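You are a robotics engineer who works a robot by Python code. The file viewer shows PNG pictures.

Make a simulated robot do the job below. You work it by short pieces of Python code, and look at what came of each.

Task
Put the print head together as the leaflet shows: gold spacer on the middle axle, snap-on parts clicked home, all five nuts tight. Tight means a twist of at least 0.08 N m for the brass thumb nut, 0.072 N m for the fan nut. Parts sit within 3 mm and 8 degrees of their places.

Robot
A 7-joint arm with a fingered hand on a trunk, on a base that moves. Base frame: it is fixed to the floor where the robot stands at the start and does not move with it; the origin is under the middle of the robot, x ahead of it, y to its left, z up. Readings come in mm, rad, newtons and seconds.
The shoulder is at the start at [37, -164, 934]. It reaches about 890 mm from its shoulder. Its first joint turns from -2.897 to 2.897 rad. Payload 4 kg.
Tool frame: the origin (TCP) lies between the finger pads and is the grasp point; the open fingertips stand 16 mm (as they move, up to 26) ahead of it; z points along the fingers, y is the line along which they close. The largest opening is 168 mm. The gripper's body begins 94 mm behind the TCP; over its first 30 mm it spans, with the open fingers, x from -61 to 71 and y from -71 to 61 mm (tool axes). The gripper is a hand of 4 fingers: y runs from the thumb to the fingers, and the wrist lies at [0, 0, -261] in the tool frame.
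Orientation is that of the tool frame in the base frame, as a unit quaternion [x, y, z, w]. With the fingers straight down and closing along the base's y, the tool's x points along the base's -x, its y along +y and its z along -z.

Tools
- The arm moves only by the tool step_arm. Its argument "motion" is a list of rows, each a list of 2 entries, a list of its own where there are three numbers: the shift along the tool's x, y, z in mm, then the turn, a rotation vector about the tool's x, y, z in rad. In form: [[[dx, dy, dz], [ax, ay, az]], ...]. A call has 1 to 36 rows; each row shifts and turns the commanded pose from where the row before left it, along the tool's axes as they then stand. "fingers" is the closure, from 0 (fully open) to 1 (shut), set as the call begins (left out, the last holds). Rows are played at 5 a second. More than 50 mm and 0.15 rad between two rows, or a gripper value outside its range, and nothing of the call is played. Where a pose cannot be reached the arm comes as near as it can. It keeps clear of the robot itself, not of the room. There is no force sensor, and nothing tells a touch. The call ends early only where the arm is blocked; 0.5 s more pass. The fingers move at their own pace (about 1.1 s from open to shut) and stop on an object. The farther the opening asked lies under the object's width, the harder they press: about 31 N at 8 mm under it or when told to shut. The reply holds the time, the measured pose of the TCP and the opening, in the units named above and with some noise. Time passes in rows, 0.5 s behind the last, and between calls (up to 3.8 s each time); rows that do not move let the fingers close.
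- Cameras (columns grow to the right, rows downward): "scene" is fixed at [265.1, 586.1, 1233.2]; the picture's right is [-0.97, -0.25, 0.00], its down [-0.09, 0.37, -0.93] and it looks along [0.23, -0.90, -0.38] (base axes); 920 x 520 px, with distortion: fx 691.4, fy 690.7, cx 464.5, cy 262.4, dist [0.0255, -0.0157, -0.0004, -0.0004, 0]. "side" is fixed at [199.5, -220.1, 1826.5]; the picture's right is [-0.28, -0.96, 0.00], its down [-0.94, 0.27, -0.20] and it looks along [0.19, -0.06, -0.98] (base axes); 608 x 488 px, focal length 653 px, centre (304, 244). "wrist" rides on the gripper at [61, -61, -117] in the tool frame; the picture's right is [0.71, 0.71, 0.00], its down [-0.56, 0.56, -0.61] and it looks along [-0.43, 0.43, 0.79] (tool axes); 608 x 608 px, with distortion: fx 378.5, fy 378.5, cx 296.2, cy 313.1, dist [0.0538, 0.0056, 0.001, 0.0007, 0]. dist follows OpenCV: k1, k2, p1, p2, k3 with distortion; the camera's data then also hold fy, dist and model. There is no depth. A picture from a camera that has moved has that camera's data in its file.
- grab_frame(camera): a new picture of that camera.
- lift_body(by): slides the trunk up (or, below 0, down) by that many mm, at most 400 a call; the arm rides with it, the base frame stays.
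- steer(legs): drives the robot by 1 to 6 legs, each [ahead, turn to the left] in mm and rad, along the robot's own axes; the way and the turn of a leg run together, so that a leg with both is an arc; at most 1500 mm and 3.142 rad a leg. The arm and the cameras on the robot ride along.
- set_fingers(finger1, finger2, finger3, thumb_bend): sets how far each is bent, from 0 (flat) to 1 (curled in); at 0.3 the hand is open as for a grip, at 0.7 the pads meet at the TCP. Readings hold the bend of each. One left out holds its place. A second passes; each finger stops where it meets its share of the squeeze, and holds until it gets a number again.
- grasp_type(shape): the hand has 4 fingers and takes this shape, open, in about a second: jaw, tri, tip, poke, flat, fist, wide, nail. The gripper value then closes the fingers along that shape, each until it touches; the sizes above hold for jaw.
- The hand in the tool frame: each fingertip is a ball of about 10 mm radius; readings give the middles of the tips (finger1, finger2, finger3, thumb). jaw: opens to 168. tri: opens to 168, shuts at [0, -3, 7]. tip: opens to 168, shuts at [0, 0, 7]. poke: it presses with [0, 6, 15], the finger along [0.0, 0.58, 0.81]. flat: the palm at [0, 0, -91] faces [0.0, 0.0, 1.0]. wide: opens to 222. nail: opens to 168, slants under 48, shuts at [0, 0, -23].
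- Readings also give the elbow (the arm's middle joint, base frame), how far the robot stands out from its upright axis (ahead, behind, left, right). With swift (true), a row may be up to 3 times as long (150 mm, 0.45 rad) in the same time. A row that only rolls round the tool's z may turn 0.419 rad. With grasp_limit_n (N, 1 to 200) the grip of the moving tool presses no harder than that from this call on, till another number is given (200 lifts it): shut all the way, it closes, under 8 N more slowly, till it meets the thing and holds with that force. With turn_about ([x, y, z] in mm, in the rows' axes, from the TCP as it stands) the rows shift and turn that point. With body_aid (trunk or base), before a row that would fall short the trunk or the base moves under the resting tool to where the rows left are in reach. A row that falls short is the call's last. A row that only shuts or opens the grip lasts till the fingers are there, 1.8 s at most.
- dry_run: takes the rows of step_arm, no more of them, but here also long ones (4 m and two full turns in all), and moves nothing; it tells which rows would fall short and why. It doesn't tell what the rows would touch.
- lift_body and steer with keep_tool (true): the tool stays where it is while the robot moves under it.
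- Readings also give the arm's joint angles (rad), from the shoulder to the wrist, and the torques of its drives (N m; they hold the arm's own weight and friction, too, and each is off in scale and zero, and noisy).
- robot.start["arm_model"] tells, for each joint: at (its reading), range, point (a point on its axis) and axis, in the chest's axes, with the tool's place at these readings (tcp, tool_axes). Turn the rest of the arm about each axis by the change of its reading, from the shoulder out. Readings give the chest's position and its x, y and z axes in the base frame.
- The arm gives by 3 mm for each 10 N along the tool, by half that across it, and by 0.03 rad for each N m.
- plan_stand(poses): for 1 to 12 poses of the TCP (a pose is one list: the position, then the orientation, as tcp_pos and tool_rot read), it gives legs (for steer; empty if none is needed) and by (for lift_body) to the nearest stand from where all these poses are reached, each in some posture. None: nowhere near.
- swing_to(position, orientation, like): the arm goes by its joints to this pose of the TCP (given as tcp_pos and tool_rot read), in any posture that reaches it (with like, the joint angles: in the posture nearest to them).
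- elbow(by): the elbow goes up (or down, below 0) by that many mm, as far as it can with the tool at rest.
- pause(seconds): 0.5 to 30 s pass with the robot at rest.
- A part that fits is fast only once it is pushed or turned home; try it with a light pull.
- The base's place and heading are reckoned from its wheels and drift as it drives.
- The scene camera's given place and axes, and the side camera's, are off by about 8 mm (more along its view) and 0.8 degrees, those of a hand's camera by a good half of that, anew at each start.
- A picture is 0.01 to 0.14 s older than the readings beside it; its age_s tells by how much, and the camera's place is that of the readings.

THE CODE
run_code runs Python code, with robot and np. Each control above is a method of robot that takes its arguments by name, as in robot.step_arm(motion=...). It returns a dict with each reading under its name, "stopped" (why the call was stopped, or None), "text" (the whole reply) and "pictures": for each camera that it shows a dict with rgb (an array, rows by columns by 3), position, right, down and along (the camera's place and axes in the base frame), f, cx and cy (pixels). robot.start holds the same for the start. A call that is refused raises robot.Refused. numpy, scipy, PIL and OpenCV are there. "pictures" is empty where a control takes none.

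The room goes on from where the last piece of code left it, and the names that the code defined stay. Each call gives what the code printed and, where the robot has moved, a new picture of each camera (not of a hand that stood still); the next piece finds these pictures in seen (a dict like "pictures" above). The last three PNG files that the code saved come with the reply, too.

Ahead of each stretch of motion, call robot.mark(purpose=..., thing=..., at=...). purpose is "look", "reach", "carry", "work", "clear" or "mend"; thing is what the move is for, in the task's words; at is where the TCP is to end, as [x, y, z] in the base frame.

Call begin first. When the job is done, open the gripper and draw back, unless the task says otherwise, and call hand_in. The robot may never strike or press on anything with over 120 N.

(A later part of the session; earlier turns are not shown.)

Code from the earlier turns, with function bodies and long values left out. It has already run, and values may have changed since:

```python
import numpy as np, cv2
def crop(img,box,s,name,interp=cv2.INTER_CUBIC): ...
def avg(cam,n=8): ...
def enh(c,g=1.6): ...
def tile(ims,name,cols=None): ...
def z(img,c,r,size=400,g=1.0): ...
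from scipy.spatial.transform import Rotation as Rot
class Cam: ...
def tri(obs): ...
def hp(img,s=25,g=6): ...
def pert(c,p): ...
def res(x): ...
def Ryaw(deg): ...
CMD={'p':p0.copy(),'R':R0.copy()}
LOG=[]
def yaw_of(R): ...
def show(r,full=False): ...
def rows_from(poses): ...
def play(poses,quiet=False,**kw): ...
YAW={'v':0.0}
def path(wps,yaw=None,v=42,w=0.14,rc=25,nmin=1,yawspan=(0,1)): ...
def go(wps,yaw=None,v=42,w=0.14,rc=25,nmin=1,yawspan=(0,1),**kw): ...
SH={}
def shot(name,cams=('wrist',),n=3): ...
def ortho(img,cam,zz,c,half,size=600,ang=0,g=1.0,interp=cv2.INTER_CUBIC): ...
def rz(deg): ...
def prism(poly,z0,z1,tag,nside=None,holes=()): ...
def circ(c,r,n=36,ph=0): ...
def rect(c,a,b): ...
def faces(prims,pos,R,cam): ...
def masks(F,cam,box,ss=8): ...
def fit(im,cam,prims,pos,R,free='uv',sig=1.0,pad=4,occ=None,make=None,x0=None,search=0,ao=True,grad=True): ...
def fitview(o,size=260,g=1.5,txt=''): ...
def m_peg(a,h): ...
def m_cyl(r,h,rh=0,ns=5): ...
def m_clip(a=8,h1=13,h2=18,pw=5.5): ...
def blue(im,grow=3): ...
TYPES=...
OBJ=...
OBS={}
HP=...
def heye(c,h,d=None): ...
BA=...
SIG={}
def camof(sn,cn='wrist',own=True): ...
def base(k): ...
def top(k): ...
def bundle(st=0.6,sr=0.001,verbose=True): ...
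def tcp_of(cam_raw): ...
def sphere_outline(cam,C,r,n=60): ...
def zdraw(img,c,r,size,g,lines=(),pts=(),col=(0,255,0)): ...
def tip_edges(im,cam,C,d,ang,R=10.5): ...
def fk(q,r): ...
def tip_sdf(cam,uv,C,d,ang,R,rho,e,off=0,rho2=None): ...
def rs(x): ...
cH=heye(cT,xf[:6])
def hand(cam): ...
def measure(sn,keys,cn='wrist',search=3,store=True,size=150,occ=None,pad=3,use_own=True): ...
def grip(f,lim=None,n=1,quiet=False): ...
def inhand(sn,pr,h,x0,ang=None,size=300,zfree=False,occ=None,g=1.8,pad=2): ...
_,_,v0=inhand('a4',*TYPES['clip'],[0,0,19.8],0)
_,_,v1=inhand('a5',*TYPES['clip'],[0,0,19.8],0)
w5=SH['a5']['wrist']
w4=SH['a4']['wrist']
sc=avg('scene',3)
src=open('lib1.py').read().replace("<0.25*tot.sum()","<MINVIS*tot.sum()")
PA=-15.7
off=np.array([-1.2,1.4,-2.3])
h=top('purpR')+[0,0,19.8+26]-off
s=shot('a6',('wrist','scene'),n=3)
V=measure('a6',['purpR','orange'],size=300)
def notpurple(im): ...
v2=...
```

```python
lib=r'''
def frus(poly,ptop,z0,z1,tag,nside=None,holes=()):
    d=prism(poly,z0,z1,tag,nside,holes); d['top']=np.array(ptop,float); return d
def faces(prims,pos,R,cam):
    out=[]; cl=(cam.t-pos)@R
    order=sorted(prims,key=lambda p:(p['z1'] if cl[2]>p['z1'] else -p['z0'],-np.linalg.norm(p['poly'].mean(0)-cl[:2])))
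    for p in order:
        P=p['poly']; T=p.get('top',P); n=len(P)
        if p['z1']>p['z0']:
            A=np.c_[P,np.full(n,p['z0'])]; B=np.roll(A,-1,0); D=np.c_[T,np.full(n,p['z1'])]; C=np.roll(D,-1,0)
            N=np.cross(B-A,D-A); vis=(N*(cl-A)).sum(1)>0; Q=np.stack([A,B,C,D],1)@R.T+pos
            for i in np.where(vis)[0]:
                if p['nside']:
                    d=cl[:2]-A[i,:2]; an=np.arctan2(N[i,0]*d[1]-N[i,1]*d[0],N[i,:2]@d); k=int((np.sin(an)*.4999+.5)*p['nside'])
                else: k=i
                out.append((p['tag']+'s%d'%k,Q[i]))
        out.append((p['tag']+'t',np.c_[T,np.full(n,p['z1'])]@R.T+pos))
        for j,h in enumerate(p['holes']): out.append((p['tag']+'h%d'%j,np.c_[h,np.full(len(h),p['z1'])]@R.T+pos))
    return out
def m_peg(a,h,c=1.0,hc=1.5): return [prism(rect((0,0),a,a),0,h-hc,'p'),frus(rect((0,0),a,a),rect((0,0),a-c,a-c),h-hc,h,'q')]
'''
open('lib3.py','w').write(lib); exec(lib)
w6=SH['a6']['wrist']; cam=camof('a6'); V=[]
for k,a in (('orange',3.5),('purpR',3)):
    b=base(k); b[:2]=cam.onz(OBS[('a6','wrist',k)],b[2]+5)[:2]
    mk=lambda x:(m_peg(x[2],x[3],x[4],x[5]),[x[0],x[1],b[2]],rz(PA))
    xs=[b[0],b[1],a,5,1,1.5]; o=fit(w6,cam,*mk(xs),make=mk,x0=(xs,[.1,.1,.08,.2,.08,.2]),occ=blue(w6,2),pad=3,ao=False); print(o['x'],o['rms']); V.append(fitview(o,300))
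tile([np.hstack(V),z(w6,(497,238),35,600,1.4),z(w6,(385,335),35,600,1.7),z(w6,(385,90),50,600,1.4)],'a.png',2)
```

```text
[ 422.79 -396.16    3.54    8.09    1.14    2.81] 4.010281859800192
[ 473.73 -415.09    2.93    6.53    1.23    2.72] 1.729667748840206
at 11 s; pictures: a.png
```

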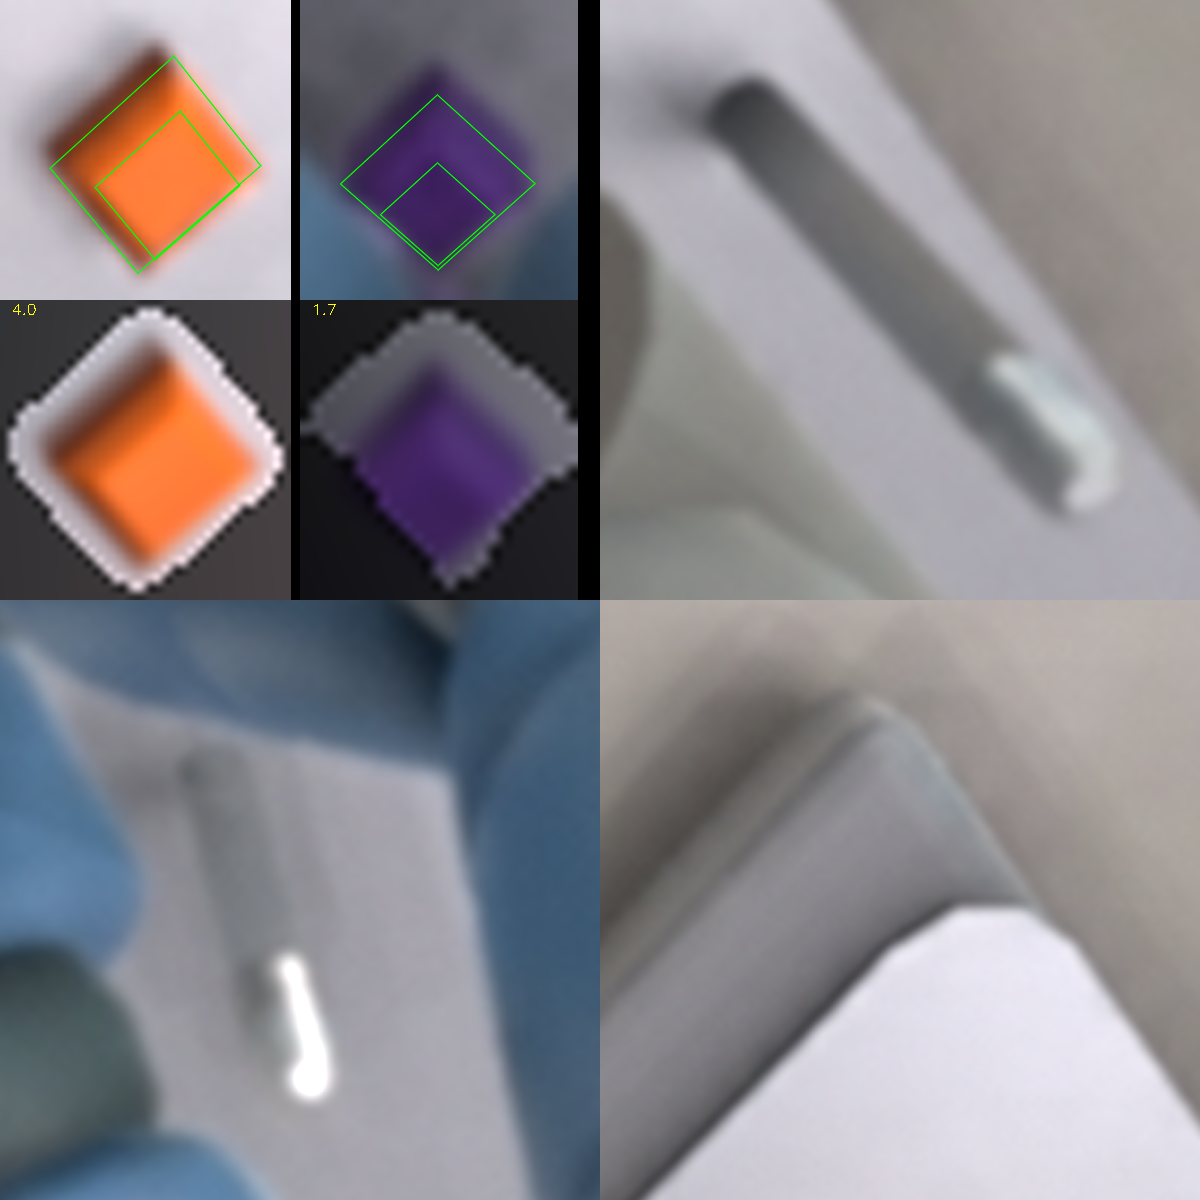

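```python
TYPES['ppeg']=(m_peg(3,6.5,1.2,2.5),6.5); TYPES['opeg']=(m_peg(3.5,7,1.2,2.5),7); HP['ppeg']=(6.5,.2); HP['opeg']=(7,.2); BA['h']['ppeg']=6.5; BA['h']['opeg']=7
def blue(im,grow=3):
    f=cv2.GaussianBlur(im['f32'],(0,0),1.0); R,G,B=f[...,0],f[...,1],f[...,2]
    m=((B-R)>0.22*B+2)&(G>R+3)&(G>0.55*B)&(B>G)
    return cv2.dilate(m.astype(np.uint8),cv2.getStructuringElement(cv2.MORPH_ELLIPSE,(2*grow+1,2*grow+1)))>0
def polymask(shape,uv,grow=0):
    m=np.zeros(shape[:2],np.uint8); cv2.fillConvexPoly(m,cv2.convexHull(np.round(np.clip(uv,-3000,3000)).astype(np.int32)),1)
    if grow: m=cv2.dilate(m,cv2.getStructuringElement(cv2.MORPH_ELLIPSE,(2*grow+1,2*grow+1)))
    return m>0
def measure_rod(sn,k,cn='wrist',size=150,z0=0,store=True,occ=None):
    "lower, plain part of an axle or stud -> its foot"
    im=SH[sn][cn]; cam=camof(sn,cn); ty=OBJ[k][0]; rr,hh=(2.4,17) if ty=='axle' else (1.9,27); b=base(k)
    oc=(blue(im) if cn=='wrist' else np.zeros(im['rgb'].shape[:2],bool))
    if occ is not None: oc=oc|occ
    oc=oc|polymask(oc.shape,cam.proj(np.vstack([np.c_[circ(b,rr+4,12),np.full(12,b[2]+zz)] for zz in (hh+6,hh+30)])))
    o=fit(im,cam,[prism(circ((0,0),rr,20),z0,hh+10,'c',1)],b,np.eye(3),sig=1.0 if cn=='wrist' else .6,occ=oc,pad=3,ao=False)
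    if o is None: return np.zeros((2*size,size,3),np.uint8)
    print('  ',k,'shift',o['x'],'rms %.1f'%o['rms'])
    if store:
        d=cam.proj(b+[0,0,20])-cam.proj(b); d/=np.linalg.norm(d); key=(sn,cn,k+'@%g'%z0)
        OBS[key]=cam.proj(b+[0,0,z0])+o['x']; SIG[key]=np.array([d/0.8,[-d[1]/.25,d[0]/.25]])
    return fitview(o,size,1.6,k)
V=[]
for sn,cn in (('start','scene'),('start','side'),('start','wrist'),('a1','wrist'),('a6','wrist')):
    ks=[k for k in ('purpL','purpR','green','orange') if (sn,cn,k) in OBS]; v=measure(sn,ks,cn,size=110,occ=blue(SH[sn][cn],2) if cn=='wrist' else None)
    if cn=='wrist': V+=v
V+=measure('a6',['yn1'],size=110); bundle()
for sn,ks in (('a1',['axR','axM','axL','st1','st2']),('a2',['axR']),('a3',['axR']),('a6',['st2','axM'])):
    V+=[measure_rod(sn,k,size=110) for k in ks]
bundle(); tile(V,'a.png',10)
def plate():
    ks=['axL','axR','purpL','purpR']; a=BA['xy']['axR']-BA['xy']['axL']+BA['xy']['purpR']-BA['xy']['purpL']; pa=np.degrees(np.arctan2(a[1],a[0]))+90
    print('PA %.2f'%pa,{k:np.round((BA['xy'][k]-BA['xy']['axM'])@rz(pa-90)[:2,:2],2).tolist() for k in ks+['green','orange','st1','st2']}); return pa
plate(); p,R=hand(camof('a6')); print('hand',p,'off',p-CMD['p'],'yaw',yaw_of(R),'peg top in hand',(top('purpR')-p)@R,BA['d']['a6'])
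```

```text
purpL shift [ 0.05 -0.19] rms 1.9
   purpR shift [-0.18 -0.26] rms 9.6
   green shift [-0.12  0.04] rms 2.4
   orange shift [-0.1  -0.02] rms 8.3
   purpL shift [0.23 0.3 ] rms 3.1
   purpR shift [-0.18  0.27] rms 2.7
   green shift [-0.04  0.06] rms 2.5
   orange shift [-0.03  0.02] rms 2.7
   purpL shift [-0.01 -0.08] rms 1.5
   purpR shift [-0.14 -0.27] rms 1.8
   green shift [-0.1  -0.03] rms 2.1
   orange shift [ 0.13 -0.07] rms 2.3
   purpL shift [0.11 0.14] rms 1.9
   purpR shift [-0.24  0.24] rms 2.6
   orange shift [-0.08 -0.42] rms 2.7
   purpR shift [-2.73  0.01] rms 1.8
   orange shift [-2.65  0.42] rms 3.9
   yn1 shift [-2.68  0.15] rms 5.7
cost 29.6 n 74 he [-10.17   3.78   0.31   0.47  -1.41   1.1 ] +- [1.09 1.21 1.23 0.89 0.9  0.3 ]
zt 747.70 zp 772.57 [0.99 0.92] {'ppeg': 6.6, 'opeg': 6.9, 'ynut': 10.5, 'bnut': 10.0, 'wheel': 10.1, 'clip': 16.8, 'gsp': 8.6, 'gold': 8.6, 'axle': 30.0, 'stud': 42.0}
worst [(('a4', 'wrist', 'yn1'), [-0.7, -0.4])]
   axR shift [-0.37  0.08] rms 2.3
   axM shift [-0.43 -0.74] rms 2.2
   axL shift [-0.43 -0.43] rms 1.8
   st1 shift [-0.27 -0.34] rms 2.4
   st2 shift [-0.88 -0.31] rms 3.4
   axR shift [-0.02 -0.49] rms 2.9
   axR shift [-0.19 -0.09] rms 3.3
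   st2 shift [-0.62 -0.88] rms 8.2
   axM shift [-1.12 -0.97] rms 2.3
cost 31.5 n 77 he [-10.14   3.56   0.17   0.51  -1.38   1.1 ] +- [1.09 1.2  1.22 0.88 0.9  0.3 ]
zt 747.83 zp 772.68 [0.98 0.91] {'ppeg': 6.6, 'opeg': 6.9, 'ynut': 10.4, 'bnut': 10.0, 'wheel': 10.1, 'clip': 16.8, 'gsp': 8.6, 'gold': 8.7, 'axle': 30.0, 'stud': 42.0}
worst [(('a4', 'wrist', 'yn1'), [-0.7, -0.4])]
PA -15.66 {'axL': [-45.08, 39.99], 'axR': [45.47, 39.97], 'purpL': [-68.13, -3.15], 'purpR': [68.04, -3.13], 'green': [-62.2, -54.74], 'orange': [63.15, -57.1], 'st1': [-15.9, -38.97], 'st2': [16.7, -70.77]}
hand [ 473.46 -413.67  822.09] off [-0.77  1.79 -3.66] yaw -15.705274576271593 peg top in hand [ 0.26 -1.38 42.79] [ 0.    0.    0.   -0.35  0.55 -0.25]
at 11 s; pictures: a.png
```

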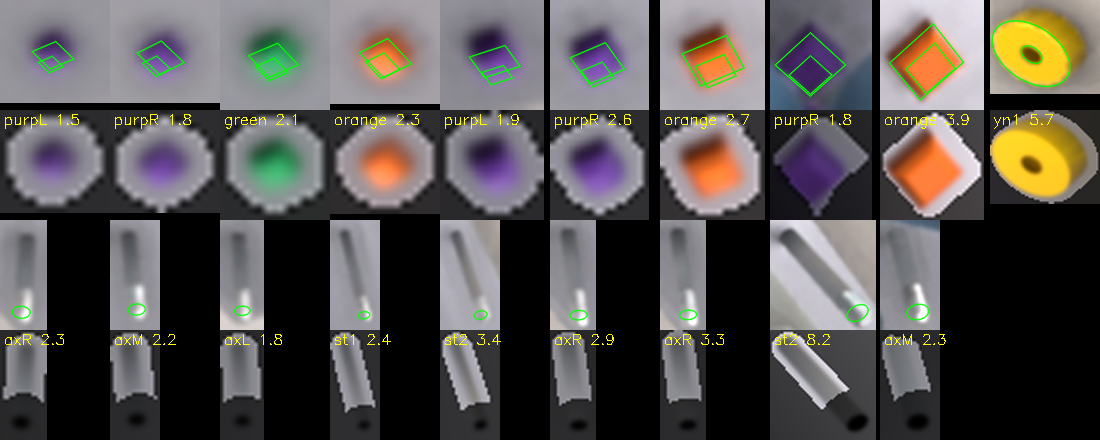

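```python
def locate(sn,keys=(),rods=(),size=130,n=3,new=True,occ=None,cams=('wrist',)):
    if new: shot(sn,cams,n)
    V=measure(sn,keys,size=size,occ=occ); V+=[measure_rod(sn,k,size=size,occ=occ) for k in rods]; bundle(verbose=False)
    bad=[(k,np.round(v[0],1).tolist()) for k,v in BA['err'].items() if k[0]==sn and v[1]>2]
    p,R=hand(camof(sn)); print(sn,'hand',p,'off',p-CMD['p'],'yaw %.2f'%yaw_of(R),'tilt mrad',R[:2,2]*1e3,'d',BA['d'].get(sn,np.zeros(6))[3:],bad)
    return p,R,V
def force(r,r0):
    "outer force on the TCP from the change of the drive torques (friction not modelled)"
    J=fk(r['joint angles'],r)[2]; dt=np.array(r['joint torques'])-np.array(r0['joint torques'])
    return -np.linalg.lstsq((J[:3].T/1000)[:6],dt[:6],rcond=None)[0]
d=top('purpR')+[0,0,19.8+1.5]-p
r=go([CMD['p']+d*[1,1,.5],CMD['p']+d],yaw=-16.3,v=8,rc=5)
p,R,V=locate('a7',['orange','yn1'],['st2']); print('peg top in hand',(top('purpR')-p)@R); tile(V,'a.png')
```

```text
t 12.6 tcp [ 473.1 -415.4  804. ] -cmd [-0.45  1.19 -0.25] rot err mrad [2.26 1.7  1.54] yaw -16.2 w 14.5 stop None
  q [1.475, -0.911, 0.752, 1.356, -0.003, 1.037, -1.848] tau [0.74, 0.09, -15.97, -5.74, 0.11, -0.13, -0.05]
  tips [[14.0, -0.3, 5.8], [-0.8, 12.5, 6.0], [-13.9, 0.4, 5.6], [0.1, -15.5, 5.3]] bend [0.68, 0.68, 0.68, 0.66] chest [-0.5, 0.3, 1012.6]
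   orange shift [-2.4  -1.07] rms 3.5
   yn1 shift [-4.35 -0.76] rms 5.1
   st2 shift [-1.33 -1.72] rms 6.6
a7 hand [ 473.11 -414.73  801.39] off [-0.44  1.86 -2.87] yaw -16.10 tilt mrad [-1.73  3.62] d [ 0.04  0.83 -0.47] []
peg top in hand [ 0.54 -0.7  21.83]
at 13 s; pictures: scene, wrist, side, a.png
```

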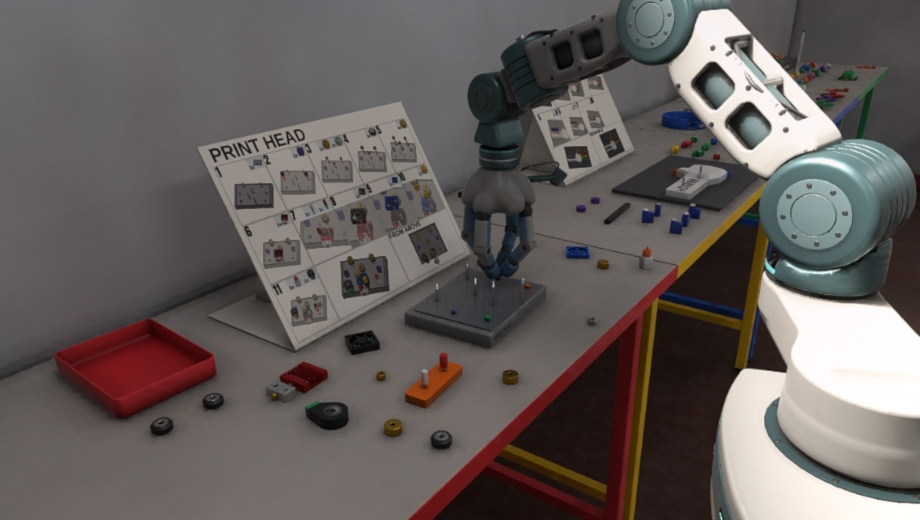

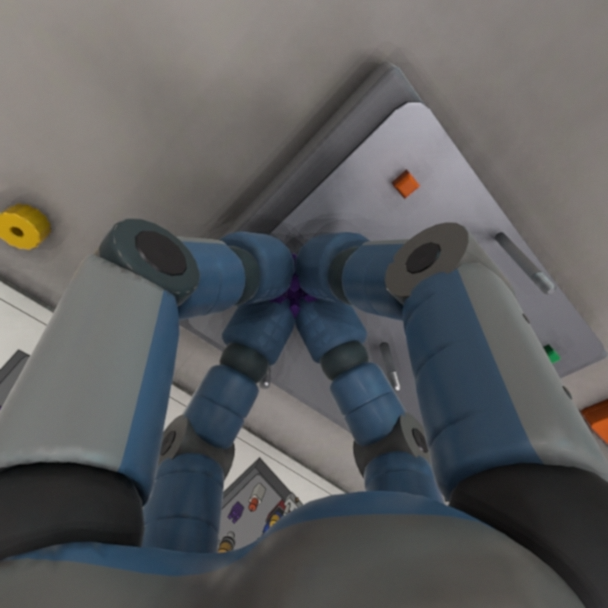

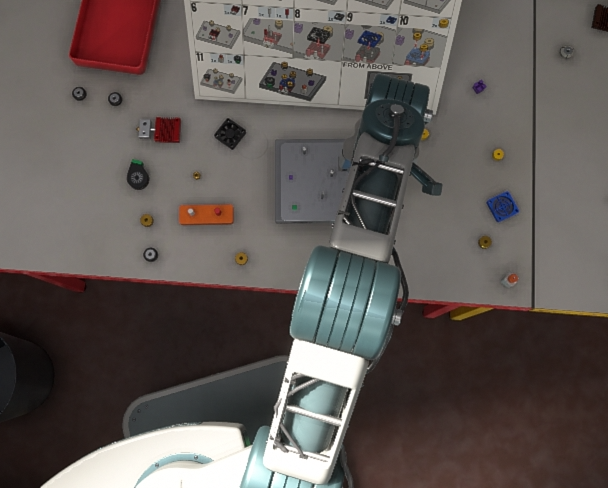

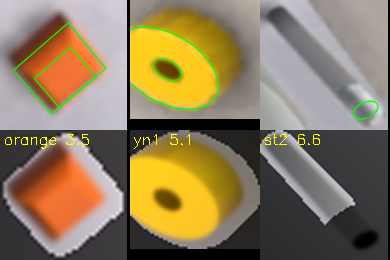

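```python
r0=LOG[-1]['r']; d=top('purpR')+[0,0,19.8]-p; c=CMD['p'].copy()
robot.mark(purpose='work',thing='first purple clip',at=[473,-415,792])
r=play([(c+d*[1,1,.3],CMD['R'])]+[(c+d+[0,0,-k],CMD['R']) for k in (0,2,4,5.5,6.8)]); print('F',force(r,r0))
p,R,V=locate('a8',['orange','yn1'],['st2']); print('peg base in hand',(base('purpR')-p)@R)
ih,an,v2=inhand('a8',*TYPES['clip'],[0,0,19.8],0,occ=notpurple(SH['a8']['wrist']))
```

```text
t 14.3 tcp [ 473.6 -415.1  799. ] -cmd [0.81 1.94 3.58] rot err mrad [-0.57 -3.96  3.52] yaw -16.1 w 14.6 stop None
  q [1.477, -0.911, 0.759, 1.36, -0.005, 1.021, -1.85] tau [1.01, 0.11, -11.49, -3.12, 0.13, 0.24, 0.01]
  tips [[14.0, -0.3, 5.8], [-0.7, 12.9, 6.2], [-13.9, 0.4, 5.6], [0.1, -15.5, 5.3]] bend [0.68, 0.69, 0.68, 0.66] chest [-0.9, 0.7, 1012.6]
F [ 0.95 -0.42  8.92]
   orange shift [-1.3   1.28] rms 4.5
   yn1 shift [-1.28 -0.12] rms 4.9
   st2 shift [-2.03  0.98] rms 6.6
a8 hand [ 473.04 -415.75  797.11] off [0.25 1.29 1.68] yaw -16.15 tilt mrad [1.47 0.92] d [-0.37  0.17 -0.02] []
peg base in hand [ 0.77  0.19 24.17]
in hand [-0.46 -0.35 19.8 ] yaw about tool z -1.4994332408951814 rms 1.6
at 14 s; pictures: scene, wrist, side
```

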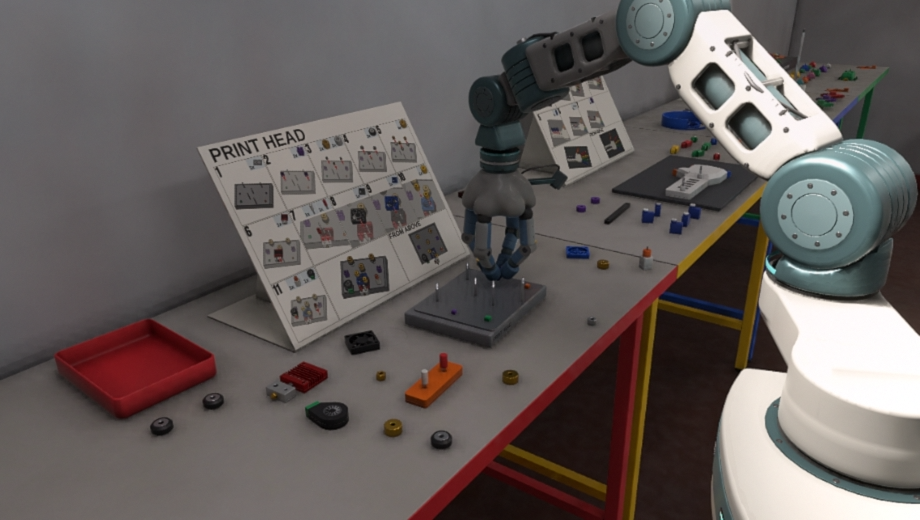

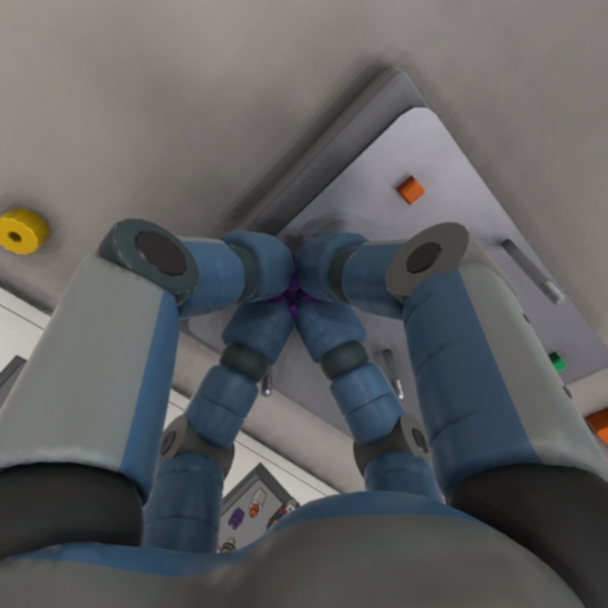

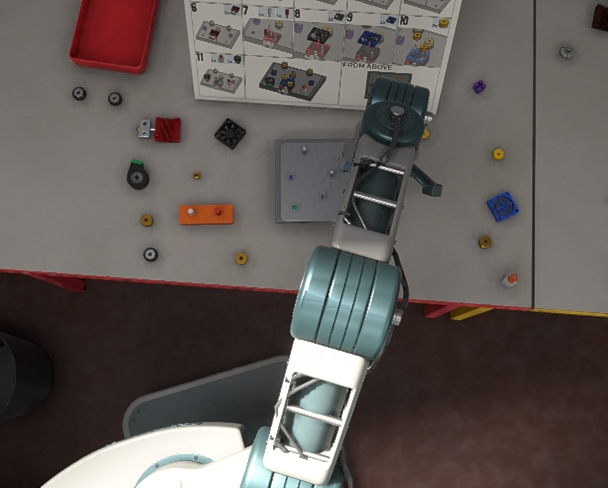

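```python
c=CMD['p'].copy()
r=play([(c+[0,0,-k],CMD['R']) for k in (1.5,3,4)]); print('F',force(r,r0))
p,R,V=locate('a9',['orange','yn1'],['st2'],cams=('wrist','scene')); print('peg base in hand',(base('purpR')-p)@R)
ih,an,v2=inhand('a9',*TYPES['clip'],[0,0,19.8],0,occ=notpurple(SH['a9']['wrist']))
tile([z(SH[k]['wrist'],(295,282),40,400,2.5) for k in ('a7','a8','a9')]+[z(SH['a9']['scene'],camof('a9','scene').proj(top('purpR')+[0,0,5]),18,400,2.2)],'a.png')
```

```text
t 15.4 tcp [ 472.7 -416.9  797.4] -cmd [-0.09  0.14  5.98] rot err mrad [-0.57 -3.96  1.54] yaw -16.2 w 14.6 stop None
  q [1.473, -0.906, 0.764, 1.356, -0.005, 1.019, -1.85] tau [0.16, -0.12, -9.34, -2.51, -0.02, -0.33, -0.01]
  tips [[14.0, -0.3, 5.8], [-0.7, 12.9, 6.2], [-13.9, 0.4, 5.6], [0.1, -15.5, 5.3]] bend [0.68, 0.69, 0.68, 0.66] chest [-0.6, 0.1, 1013.0]
F [-1.45  0.2  14.55]
   orange shift [4.21 0.71] rms 6.6
   yn1 shift [2.66 1.29] rms 4.9
   st2 shift [3.77 2.33] rms 10.1
a9 hand [ 472.95 -415.86  796.69] off [0.16 1.18 5.27] yaw -16.10 tilt mrad [4.  0.7] d [ 0.31 -0.96 -0.41] [(('a9', 'wrist', 'orange'), [-0.4, 0.5])]
peg base in hand [ 0.69  0.59 23.64]
in hand [-0.64 -0.28 19.8 ] yaw about tool z -0.9237994701538111 rms 1.7
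at 15 s; pictures: scene, wrist, side, a.png
```

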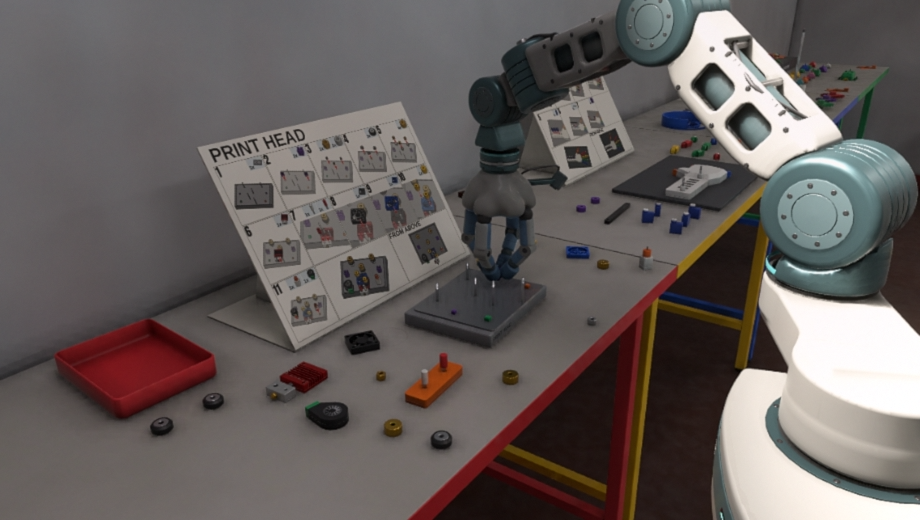

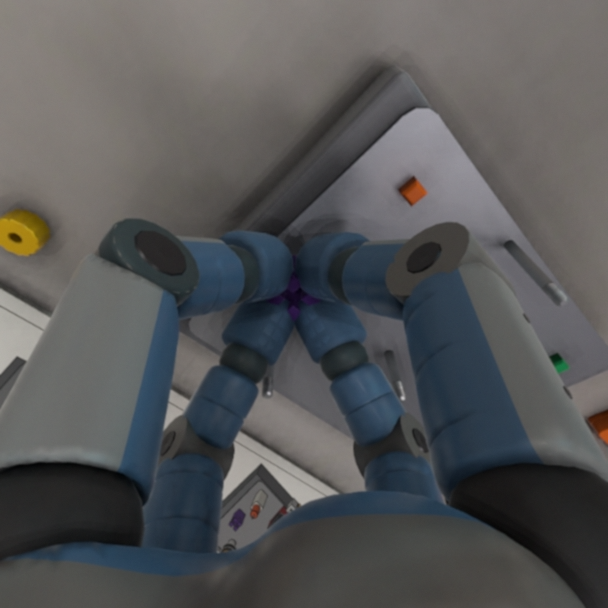

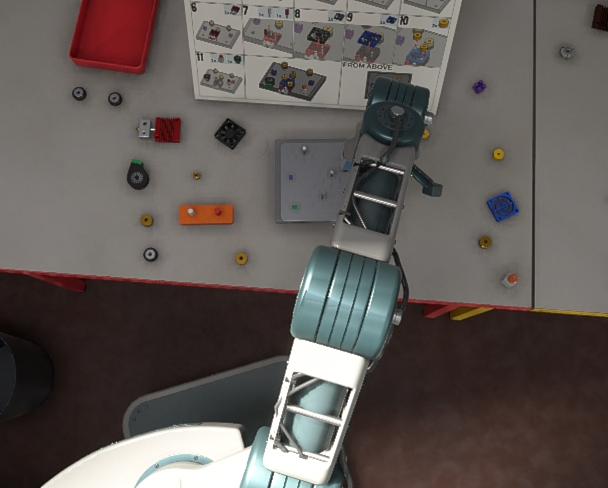

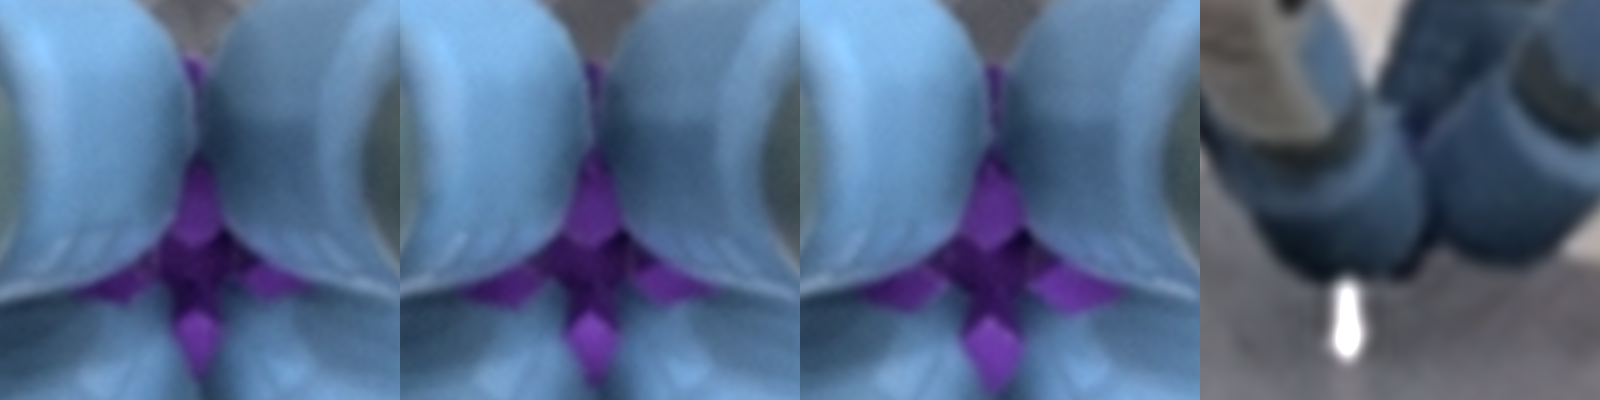

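```python
def wiggle(c,rad,yw,n=8,dz=0):
    y=YAW['v']
    return [(c+[rad*np.cos(a),rad*np.sin(a),-dz*(i+1)/n],Ryaw(y+yw*np.sin(2*a+.8))) for i,a in enumerate(np.arange(n)*2*np.pi/n)]+[(c+[0,0,-dz],Ryaw(y))]
c=CMD['p'].copy()
r=play(wiggle(c,1.4,2.5,8,1)); print('F',force(r,r0))
p,R,V=locate('a10',['orange','yn1','green'],['st2']); print('peg base in hand',(base('purpR')-p)@R)
ih,an,v2=inhand('a10',*TYPES['clip'],[0,0,19.8],0,occ=notpurple(SH['a10']['wrist']))
tile([z(SH[k]['wrist'],(295,282),40,400,2.5) for k in ('a9','a10')]+[np.hstack(V)],'a.png')
```

```text
t 17.7 tcp [ 472.6 -416.7  795.6] -cmd [-0.19  0.34  5.18] rot err mrad [-1.13 -7.92 -0.44] yaw -16.3 w 14.0 stop None
  q [1.473, -0.902, 0.756, 1.372, -0.009, 1.005, -1.848] tau [0.87, -0.21, -9.21, -1.9, -0.01, 0.05, -0.02]
  tips [[14.0, -0.3, 5.8], [-0.2, 12.4, 4.6], [-13.9, 0.4, 5.6], [0.4, -15.2, 5.7]] bend [0.68, 0.69, 0.68, 0.66] chest [-0.4, 0.1, 1013.0]
F [ 0.37 -0.51 13.99]
   orange shift [-0.23  2.18] rms 5.4
   yn1 shift [-2.09  1.83] rms 5.0
   green shift [0.62 0.91] rms 11.2
   st2 shift [0.96 2.03] rms 6.9
a10 hand [ 472.94 -416.06  795.67] off [0.14 0.98 5.24] yaw -16.29 tilt mrad [9.34 0.1 ] d [-0.26  0.07 -0.98] []
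peg base in hand [ 0.79  0.75 22.63]
in hand [-1.6   0.22 19.8 ] yaw about tool z 9.158089613682648 rms 2.7
at 18 s; pictures: scene, wrist, side, a.png
```

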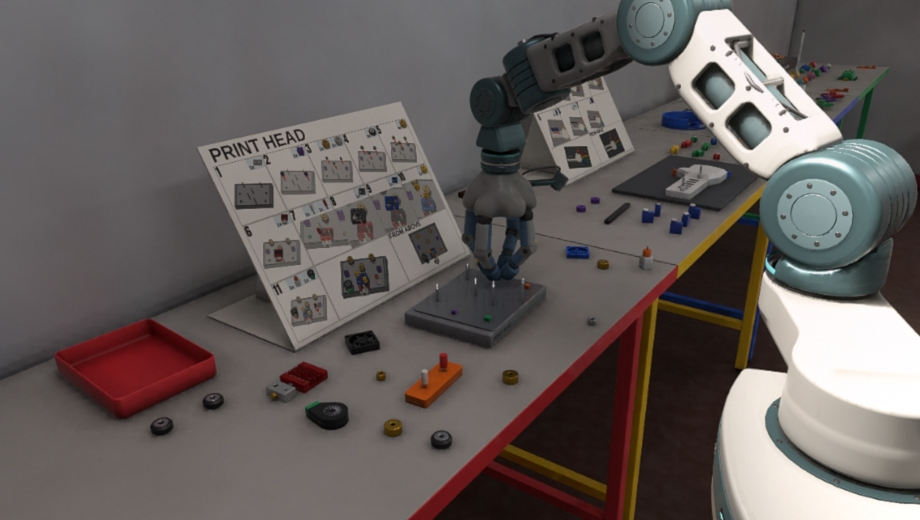

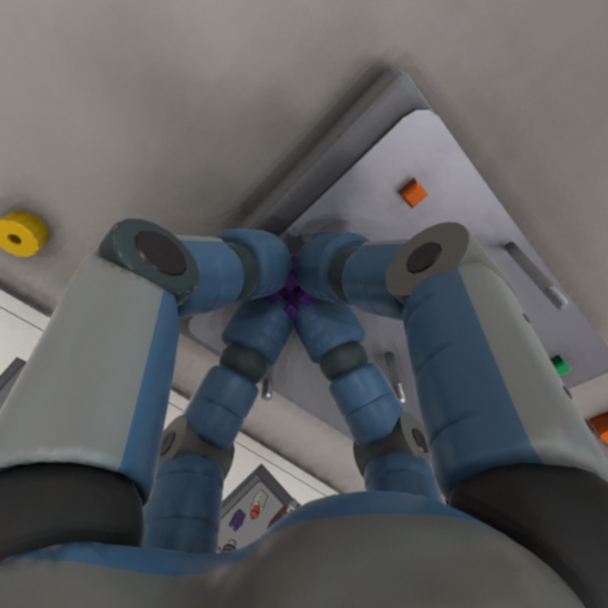

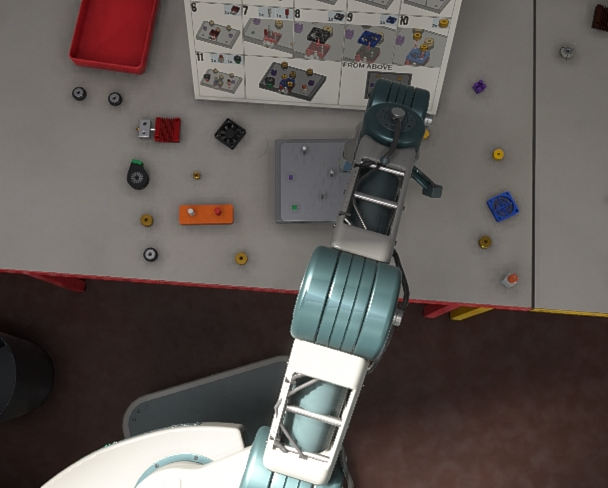

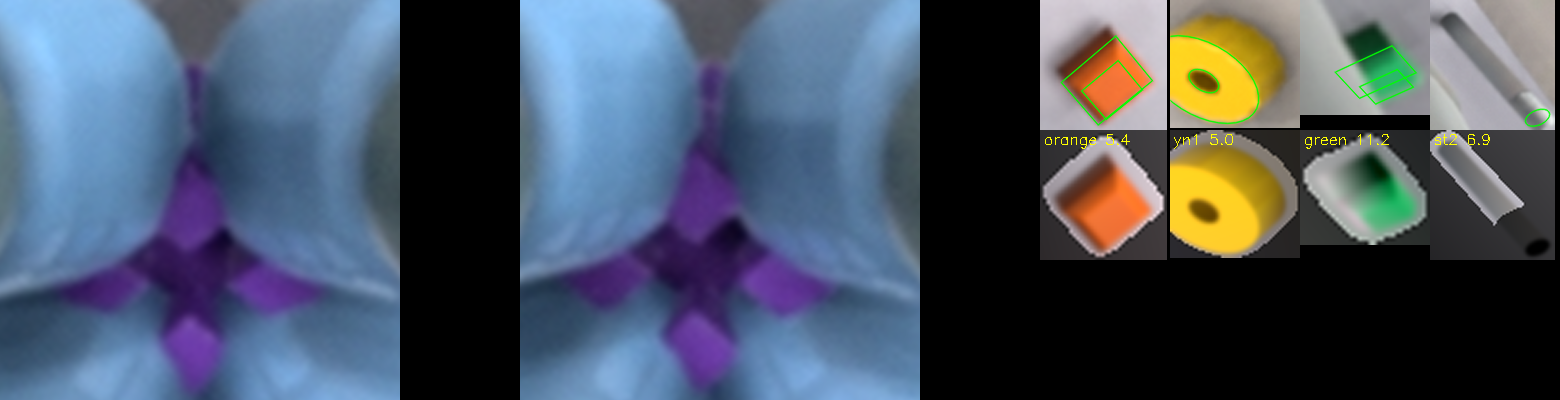

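```python
OBS.pop(('a10','wrist','green'))
c=CMD['p'].copy(); robot.mark(purpose='mend',thing='first purple clip',at=[473,-415,801])
r=play([(c+[0,0,k],CMD['R']) for k in (3,7,10,12,13)]); print('F',force(r,r0))
p,R,V=locate('a11',['orange','yn1'],['st2'],cams=('wrist','scene'),n=5); print('peg top in hand',(top('purpR')-p)@R)
ih,an,v2=inhand('a11',*TYPES['clip'],[-1,0,19.8],0,occ=notpurple(SH['a11']['wrist']))
tile([z(SH[k]['wrist'],(295,282),40,520,2.5) for k in ('a7','a11')]+[z(SH['a11']['scene'],camof('a9','scene').proj(top('purpR')+[0,0,5]),18,520,2.2)],'a.png')
```

```text
t 19.0 tcp [ 473.2 -416.3  804.2] -cmd [0.41 0.74 0.78] rot err mrad [-1.7   2.26 -0.44] yaw -16.3 w 14.6 stop None
  q [1.464, -0.902, 0.74, 1.374, 0.003, 1.026, -1.854] tau [0.22, 0.11, -15.49, -5.87, 0.06, 0.0, -0.01]
  tips [[14.0, -0.3, 5.8], [-0.2, 12.4, 4.6], [-13.9, 0.4, 5.6], [0.4, -15.2, 5.7]] bend [0.68, 0.69, 0.68, 0.66] chest [-0.3, -0.4, 1012.8]
F [-0.73 -0.05  1.07]
   orange shift [-1.48 -1.16] rms 3.5
   yn1 shift [-4.75 -0.86] rms 5.5
   st2 shift [-0.05 -1.15] rms 7.2
a11 hand [ 472.6  -415.22  802.85] off [-0.19  1.82 -0.57] yaw -16.22 tilt mrad [-1.04 -1.93] d [ 0.35  0.98 -1.  ] []
peg top in hand [ 0.15 -0.13 22.84]
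in hand [-1.31 -0.   19.8 ] yaw about tool z 11.302208958789683 rms 2.3
at 19 s; pictures: scene, wrist, side, a.png
```

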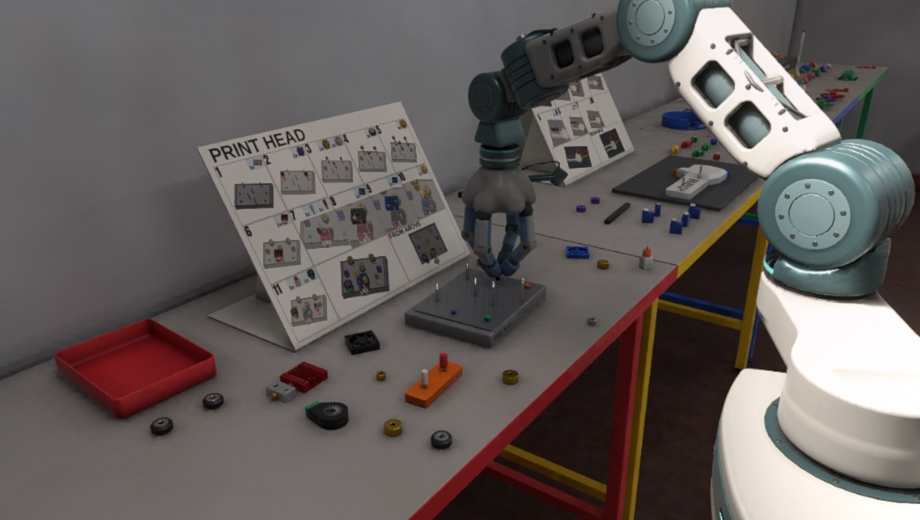

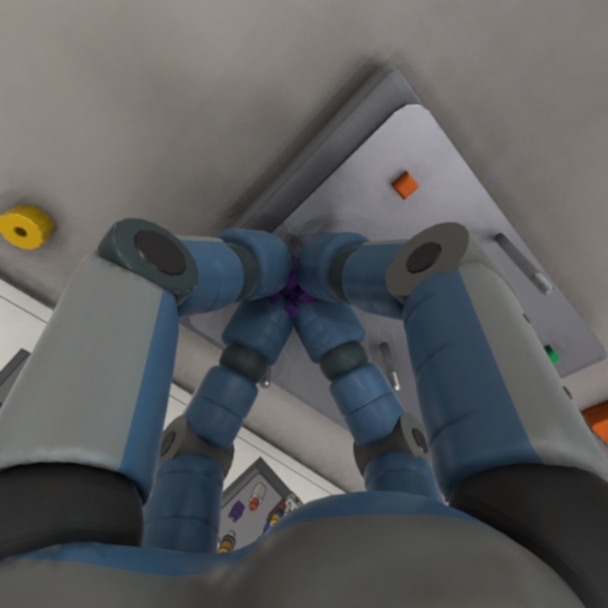

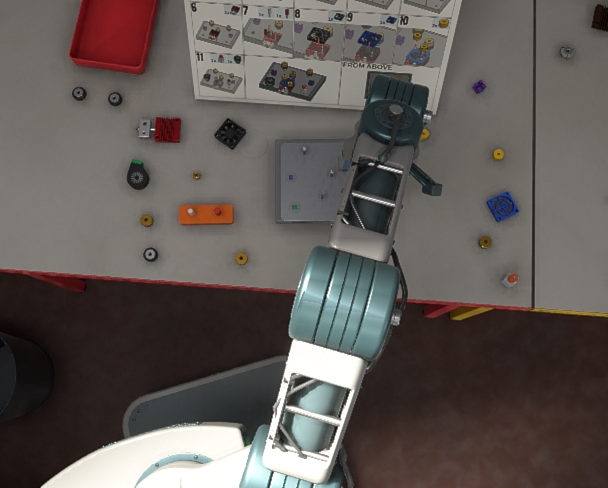

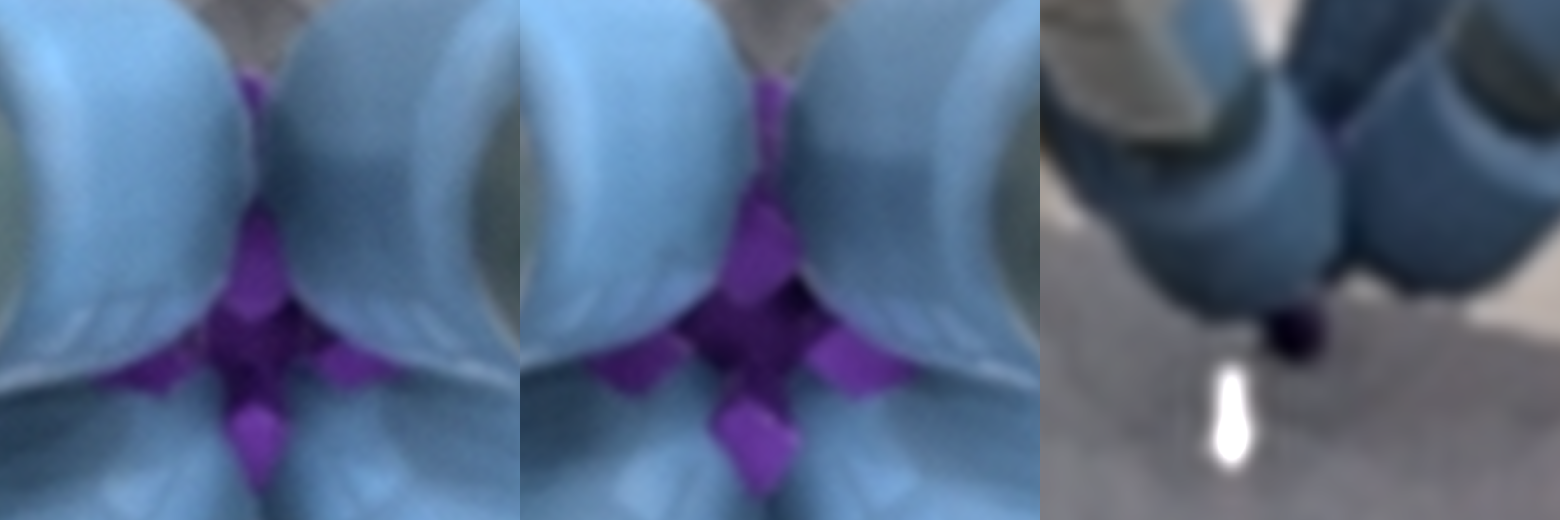

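```python
def setf(quiet=False,**k):
    r=robot.set_fingers(**k); LOG.append({'cmd':(CMD['p'].copy(),CMD['R'].copy()),'r':{a:b for a,b in r.items() if a!='pictures'}})
    if not quiet: show(r)
    return r
r=setf(finger1=0.59,finger3=0.59)
p,R,V=locate('a12',['orange','yn1'],['st2'],cams=('wrist','scene'),n=5); print('peg top in hand',(top('purpR')-p)@R)
tile([z(SH[k]['wrist'],(295,282),45,700,2.3) for k in ('a12',)]+[z(SH['a12']['scene'],camof('a9','scene').proj(top('purpR')+[0,0,5]),18,700,2.2)],'a.png')
```

```text
t 20.0 tcp [ 473.1 -416.3  803.9] -cmd [0.31 0.74 0.48] rot err mrad [-1.7   2.26 -0.44] yaw -16.3 w 15.8 stop None
  q [1.464, -0.902, 0.74, 1.374, 0.003, 1.026, -1.854] tau [0.6, 0.07, -15.48, -5.85, 0.06, -0.07, -0.01]
  tips [[26.6, 0.5, 5.2], [-0.1, 11.2, 5.3], [-25.4, -0.5, 5.2], [-0.2, -16.3, 6.1]] bend [0.63, 0.7, 0.63, 0.66] chest [-0.3, -0.4, 1012.8]
   orange shift [-1.65 -1.06] rms 3.9
   yn1 shift [-4.42 -0.72] rms 5.6
   st2 shift [ 2.67 -2.32] rms 5.2
a12 hand [ 472.56 -415.28  802.51] off [-0.23  1.75 -0.92] yaw -16.27 tilt mrad [-1.55 -1.56] d [ 0.4   0.99 -1.  ] [(('a12', 'wrist', 'orange'), [0.6, -0.5]), (('a12', 'wrist', 'st2@0'), [-2.5, 1.2])]
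peg top in hand [ 0.23 -0.22 22.34]
at 20 s; pictures: scene, wrist, side, a.png
```

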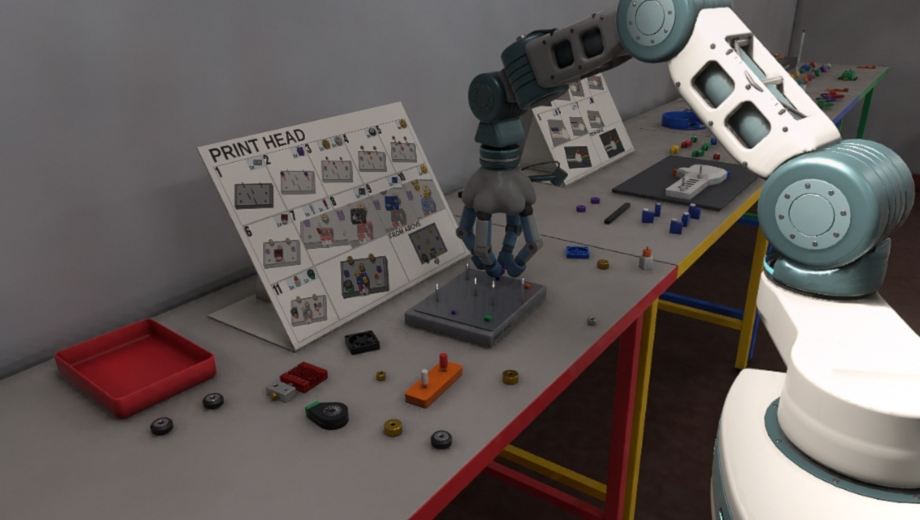

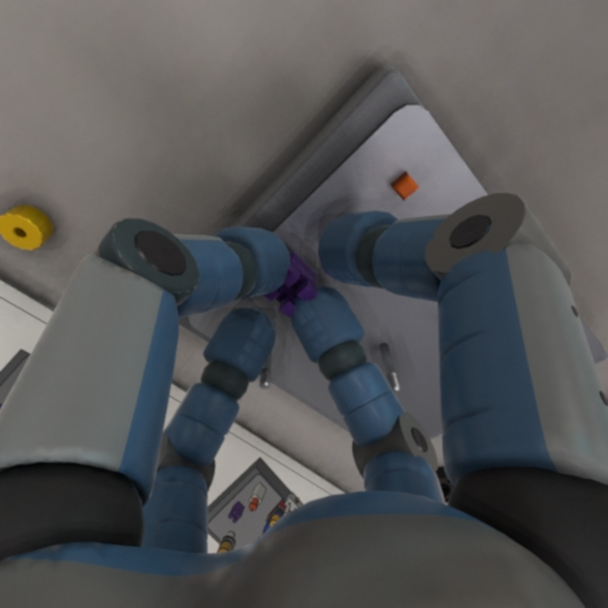

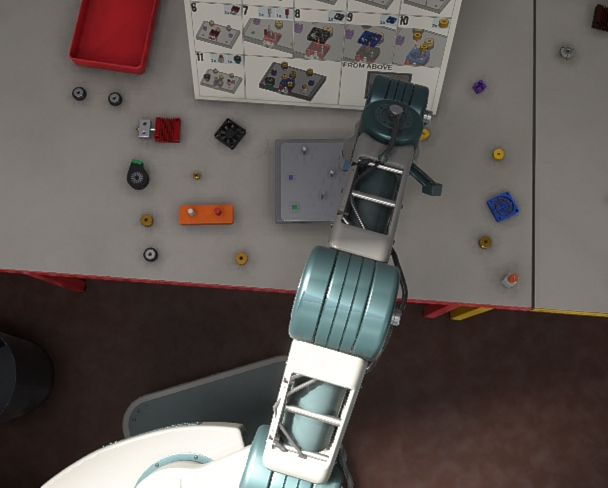

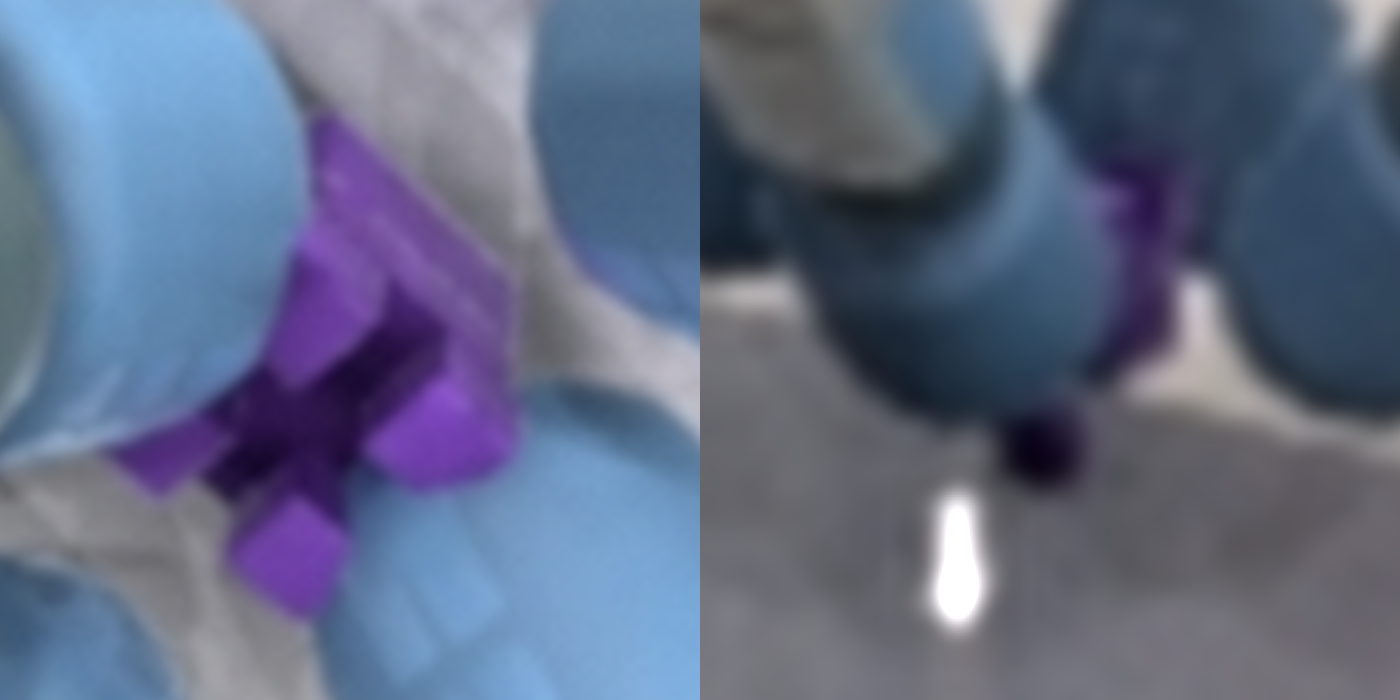

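```python
OBS.pop(('a12','wrist','st2@0'))
FL=np.diag([1.,-1,-1]); cHf=cH.copy(R=FL@cH.R,t=FL@cH.t)
def pose6(sn,pr,x0,piv,occ=None,size=400,g=2.0,fix=(),pad=2,prior=None):
    "x0: pivot position (tool frame) and rotation vector in deg (tool frame); piv: pivot height over the part's base"
    im=SH[sn]['wrist']; x0=np.array(x0,float); fr=[i for i in range(6) if i not in fix]
    def full(x): y=x0.copy(); y[fr]=x; return y
    def mk(x):
        y=full(x); Rr=Rot.from_rotvec(FL@np.radians(y[3:])).as_matrix(); return pr,FL@y[:3]-Rr@[0,0,piv],Rr
    o=fit(im,cHf,*mk(x0[fr]),make=mk,x0=(x0[fr],np.array([.1,.1,.15,.8,.8,.7])[fr]),occ=blue(im,2) if occ is None else occ,pad=pad,ao=False)
    y=full(o['x']); b=FL@mk(o['x'])[1]; print(sn,'pivot',y[:3],'rot',y[3:],'base',b,'sd',np.sqrt(np.diag(o['cov'])),'rms %.1f'%o['rms'])
    return y,b,fitview(o,size,g,sn)
mk=lambda x:(m_clip(x[2],x[3],x[4],x[5]),[x[0],x[1],-19.8],rz(0))
xs=[.7,0,7.7,12.5,17,5.6]; o=fit(w4,cHf,*mk(xs),make=mk,x0=(xs,[.1,.1,.08,.2,.2,.1]),occ=blue(w4,2),pad=2,ao=False); print(o['x'],o['rms']); V=[fitview(o,400,2.2)]
pr=m_clip(*o['x'][2:])
for x0 in ([0,-2,9,0,0,0],[-.5,-2,8,-5,-5,0],[-.5,-2,8,5,5,0]):
    y,b,v=pose6('a12',pr,x0,10); V.append(v)
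tile(V,'a.png')
```

```text
[-0.2  -0.81  7.91  9.24 15.53  5.73] 4.874786519316898
a12 pivot [-0.97 -1.95  9.49] rot [-7.04 -1.07  0.21] base [-1.16 -0.72 19.41] sd [0.12 0.14 0.24 0.84 0.44 0.36] rms 2.8
a12 pivot [-1.18 -1.72  9.63] rot [-7.95 -2.27  0.13] base [-1.58 -0.34 19.52] sd [0.13 0.13 0.23 0.62 0.56 0.32] rms 2.7
a12 pivot [-2.02 -1.28 11.6 ] rot [4.46 1.74 4.03] base [-1.68 -2.05 21.57] sd [0.17 0.18 0.35 0.74 0.77 0.52] rms 3.7
at 20 s; pictures: a.png
```

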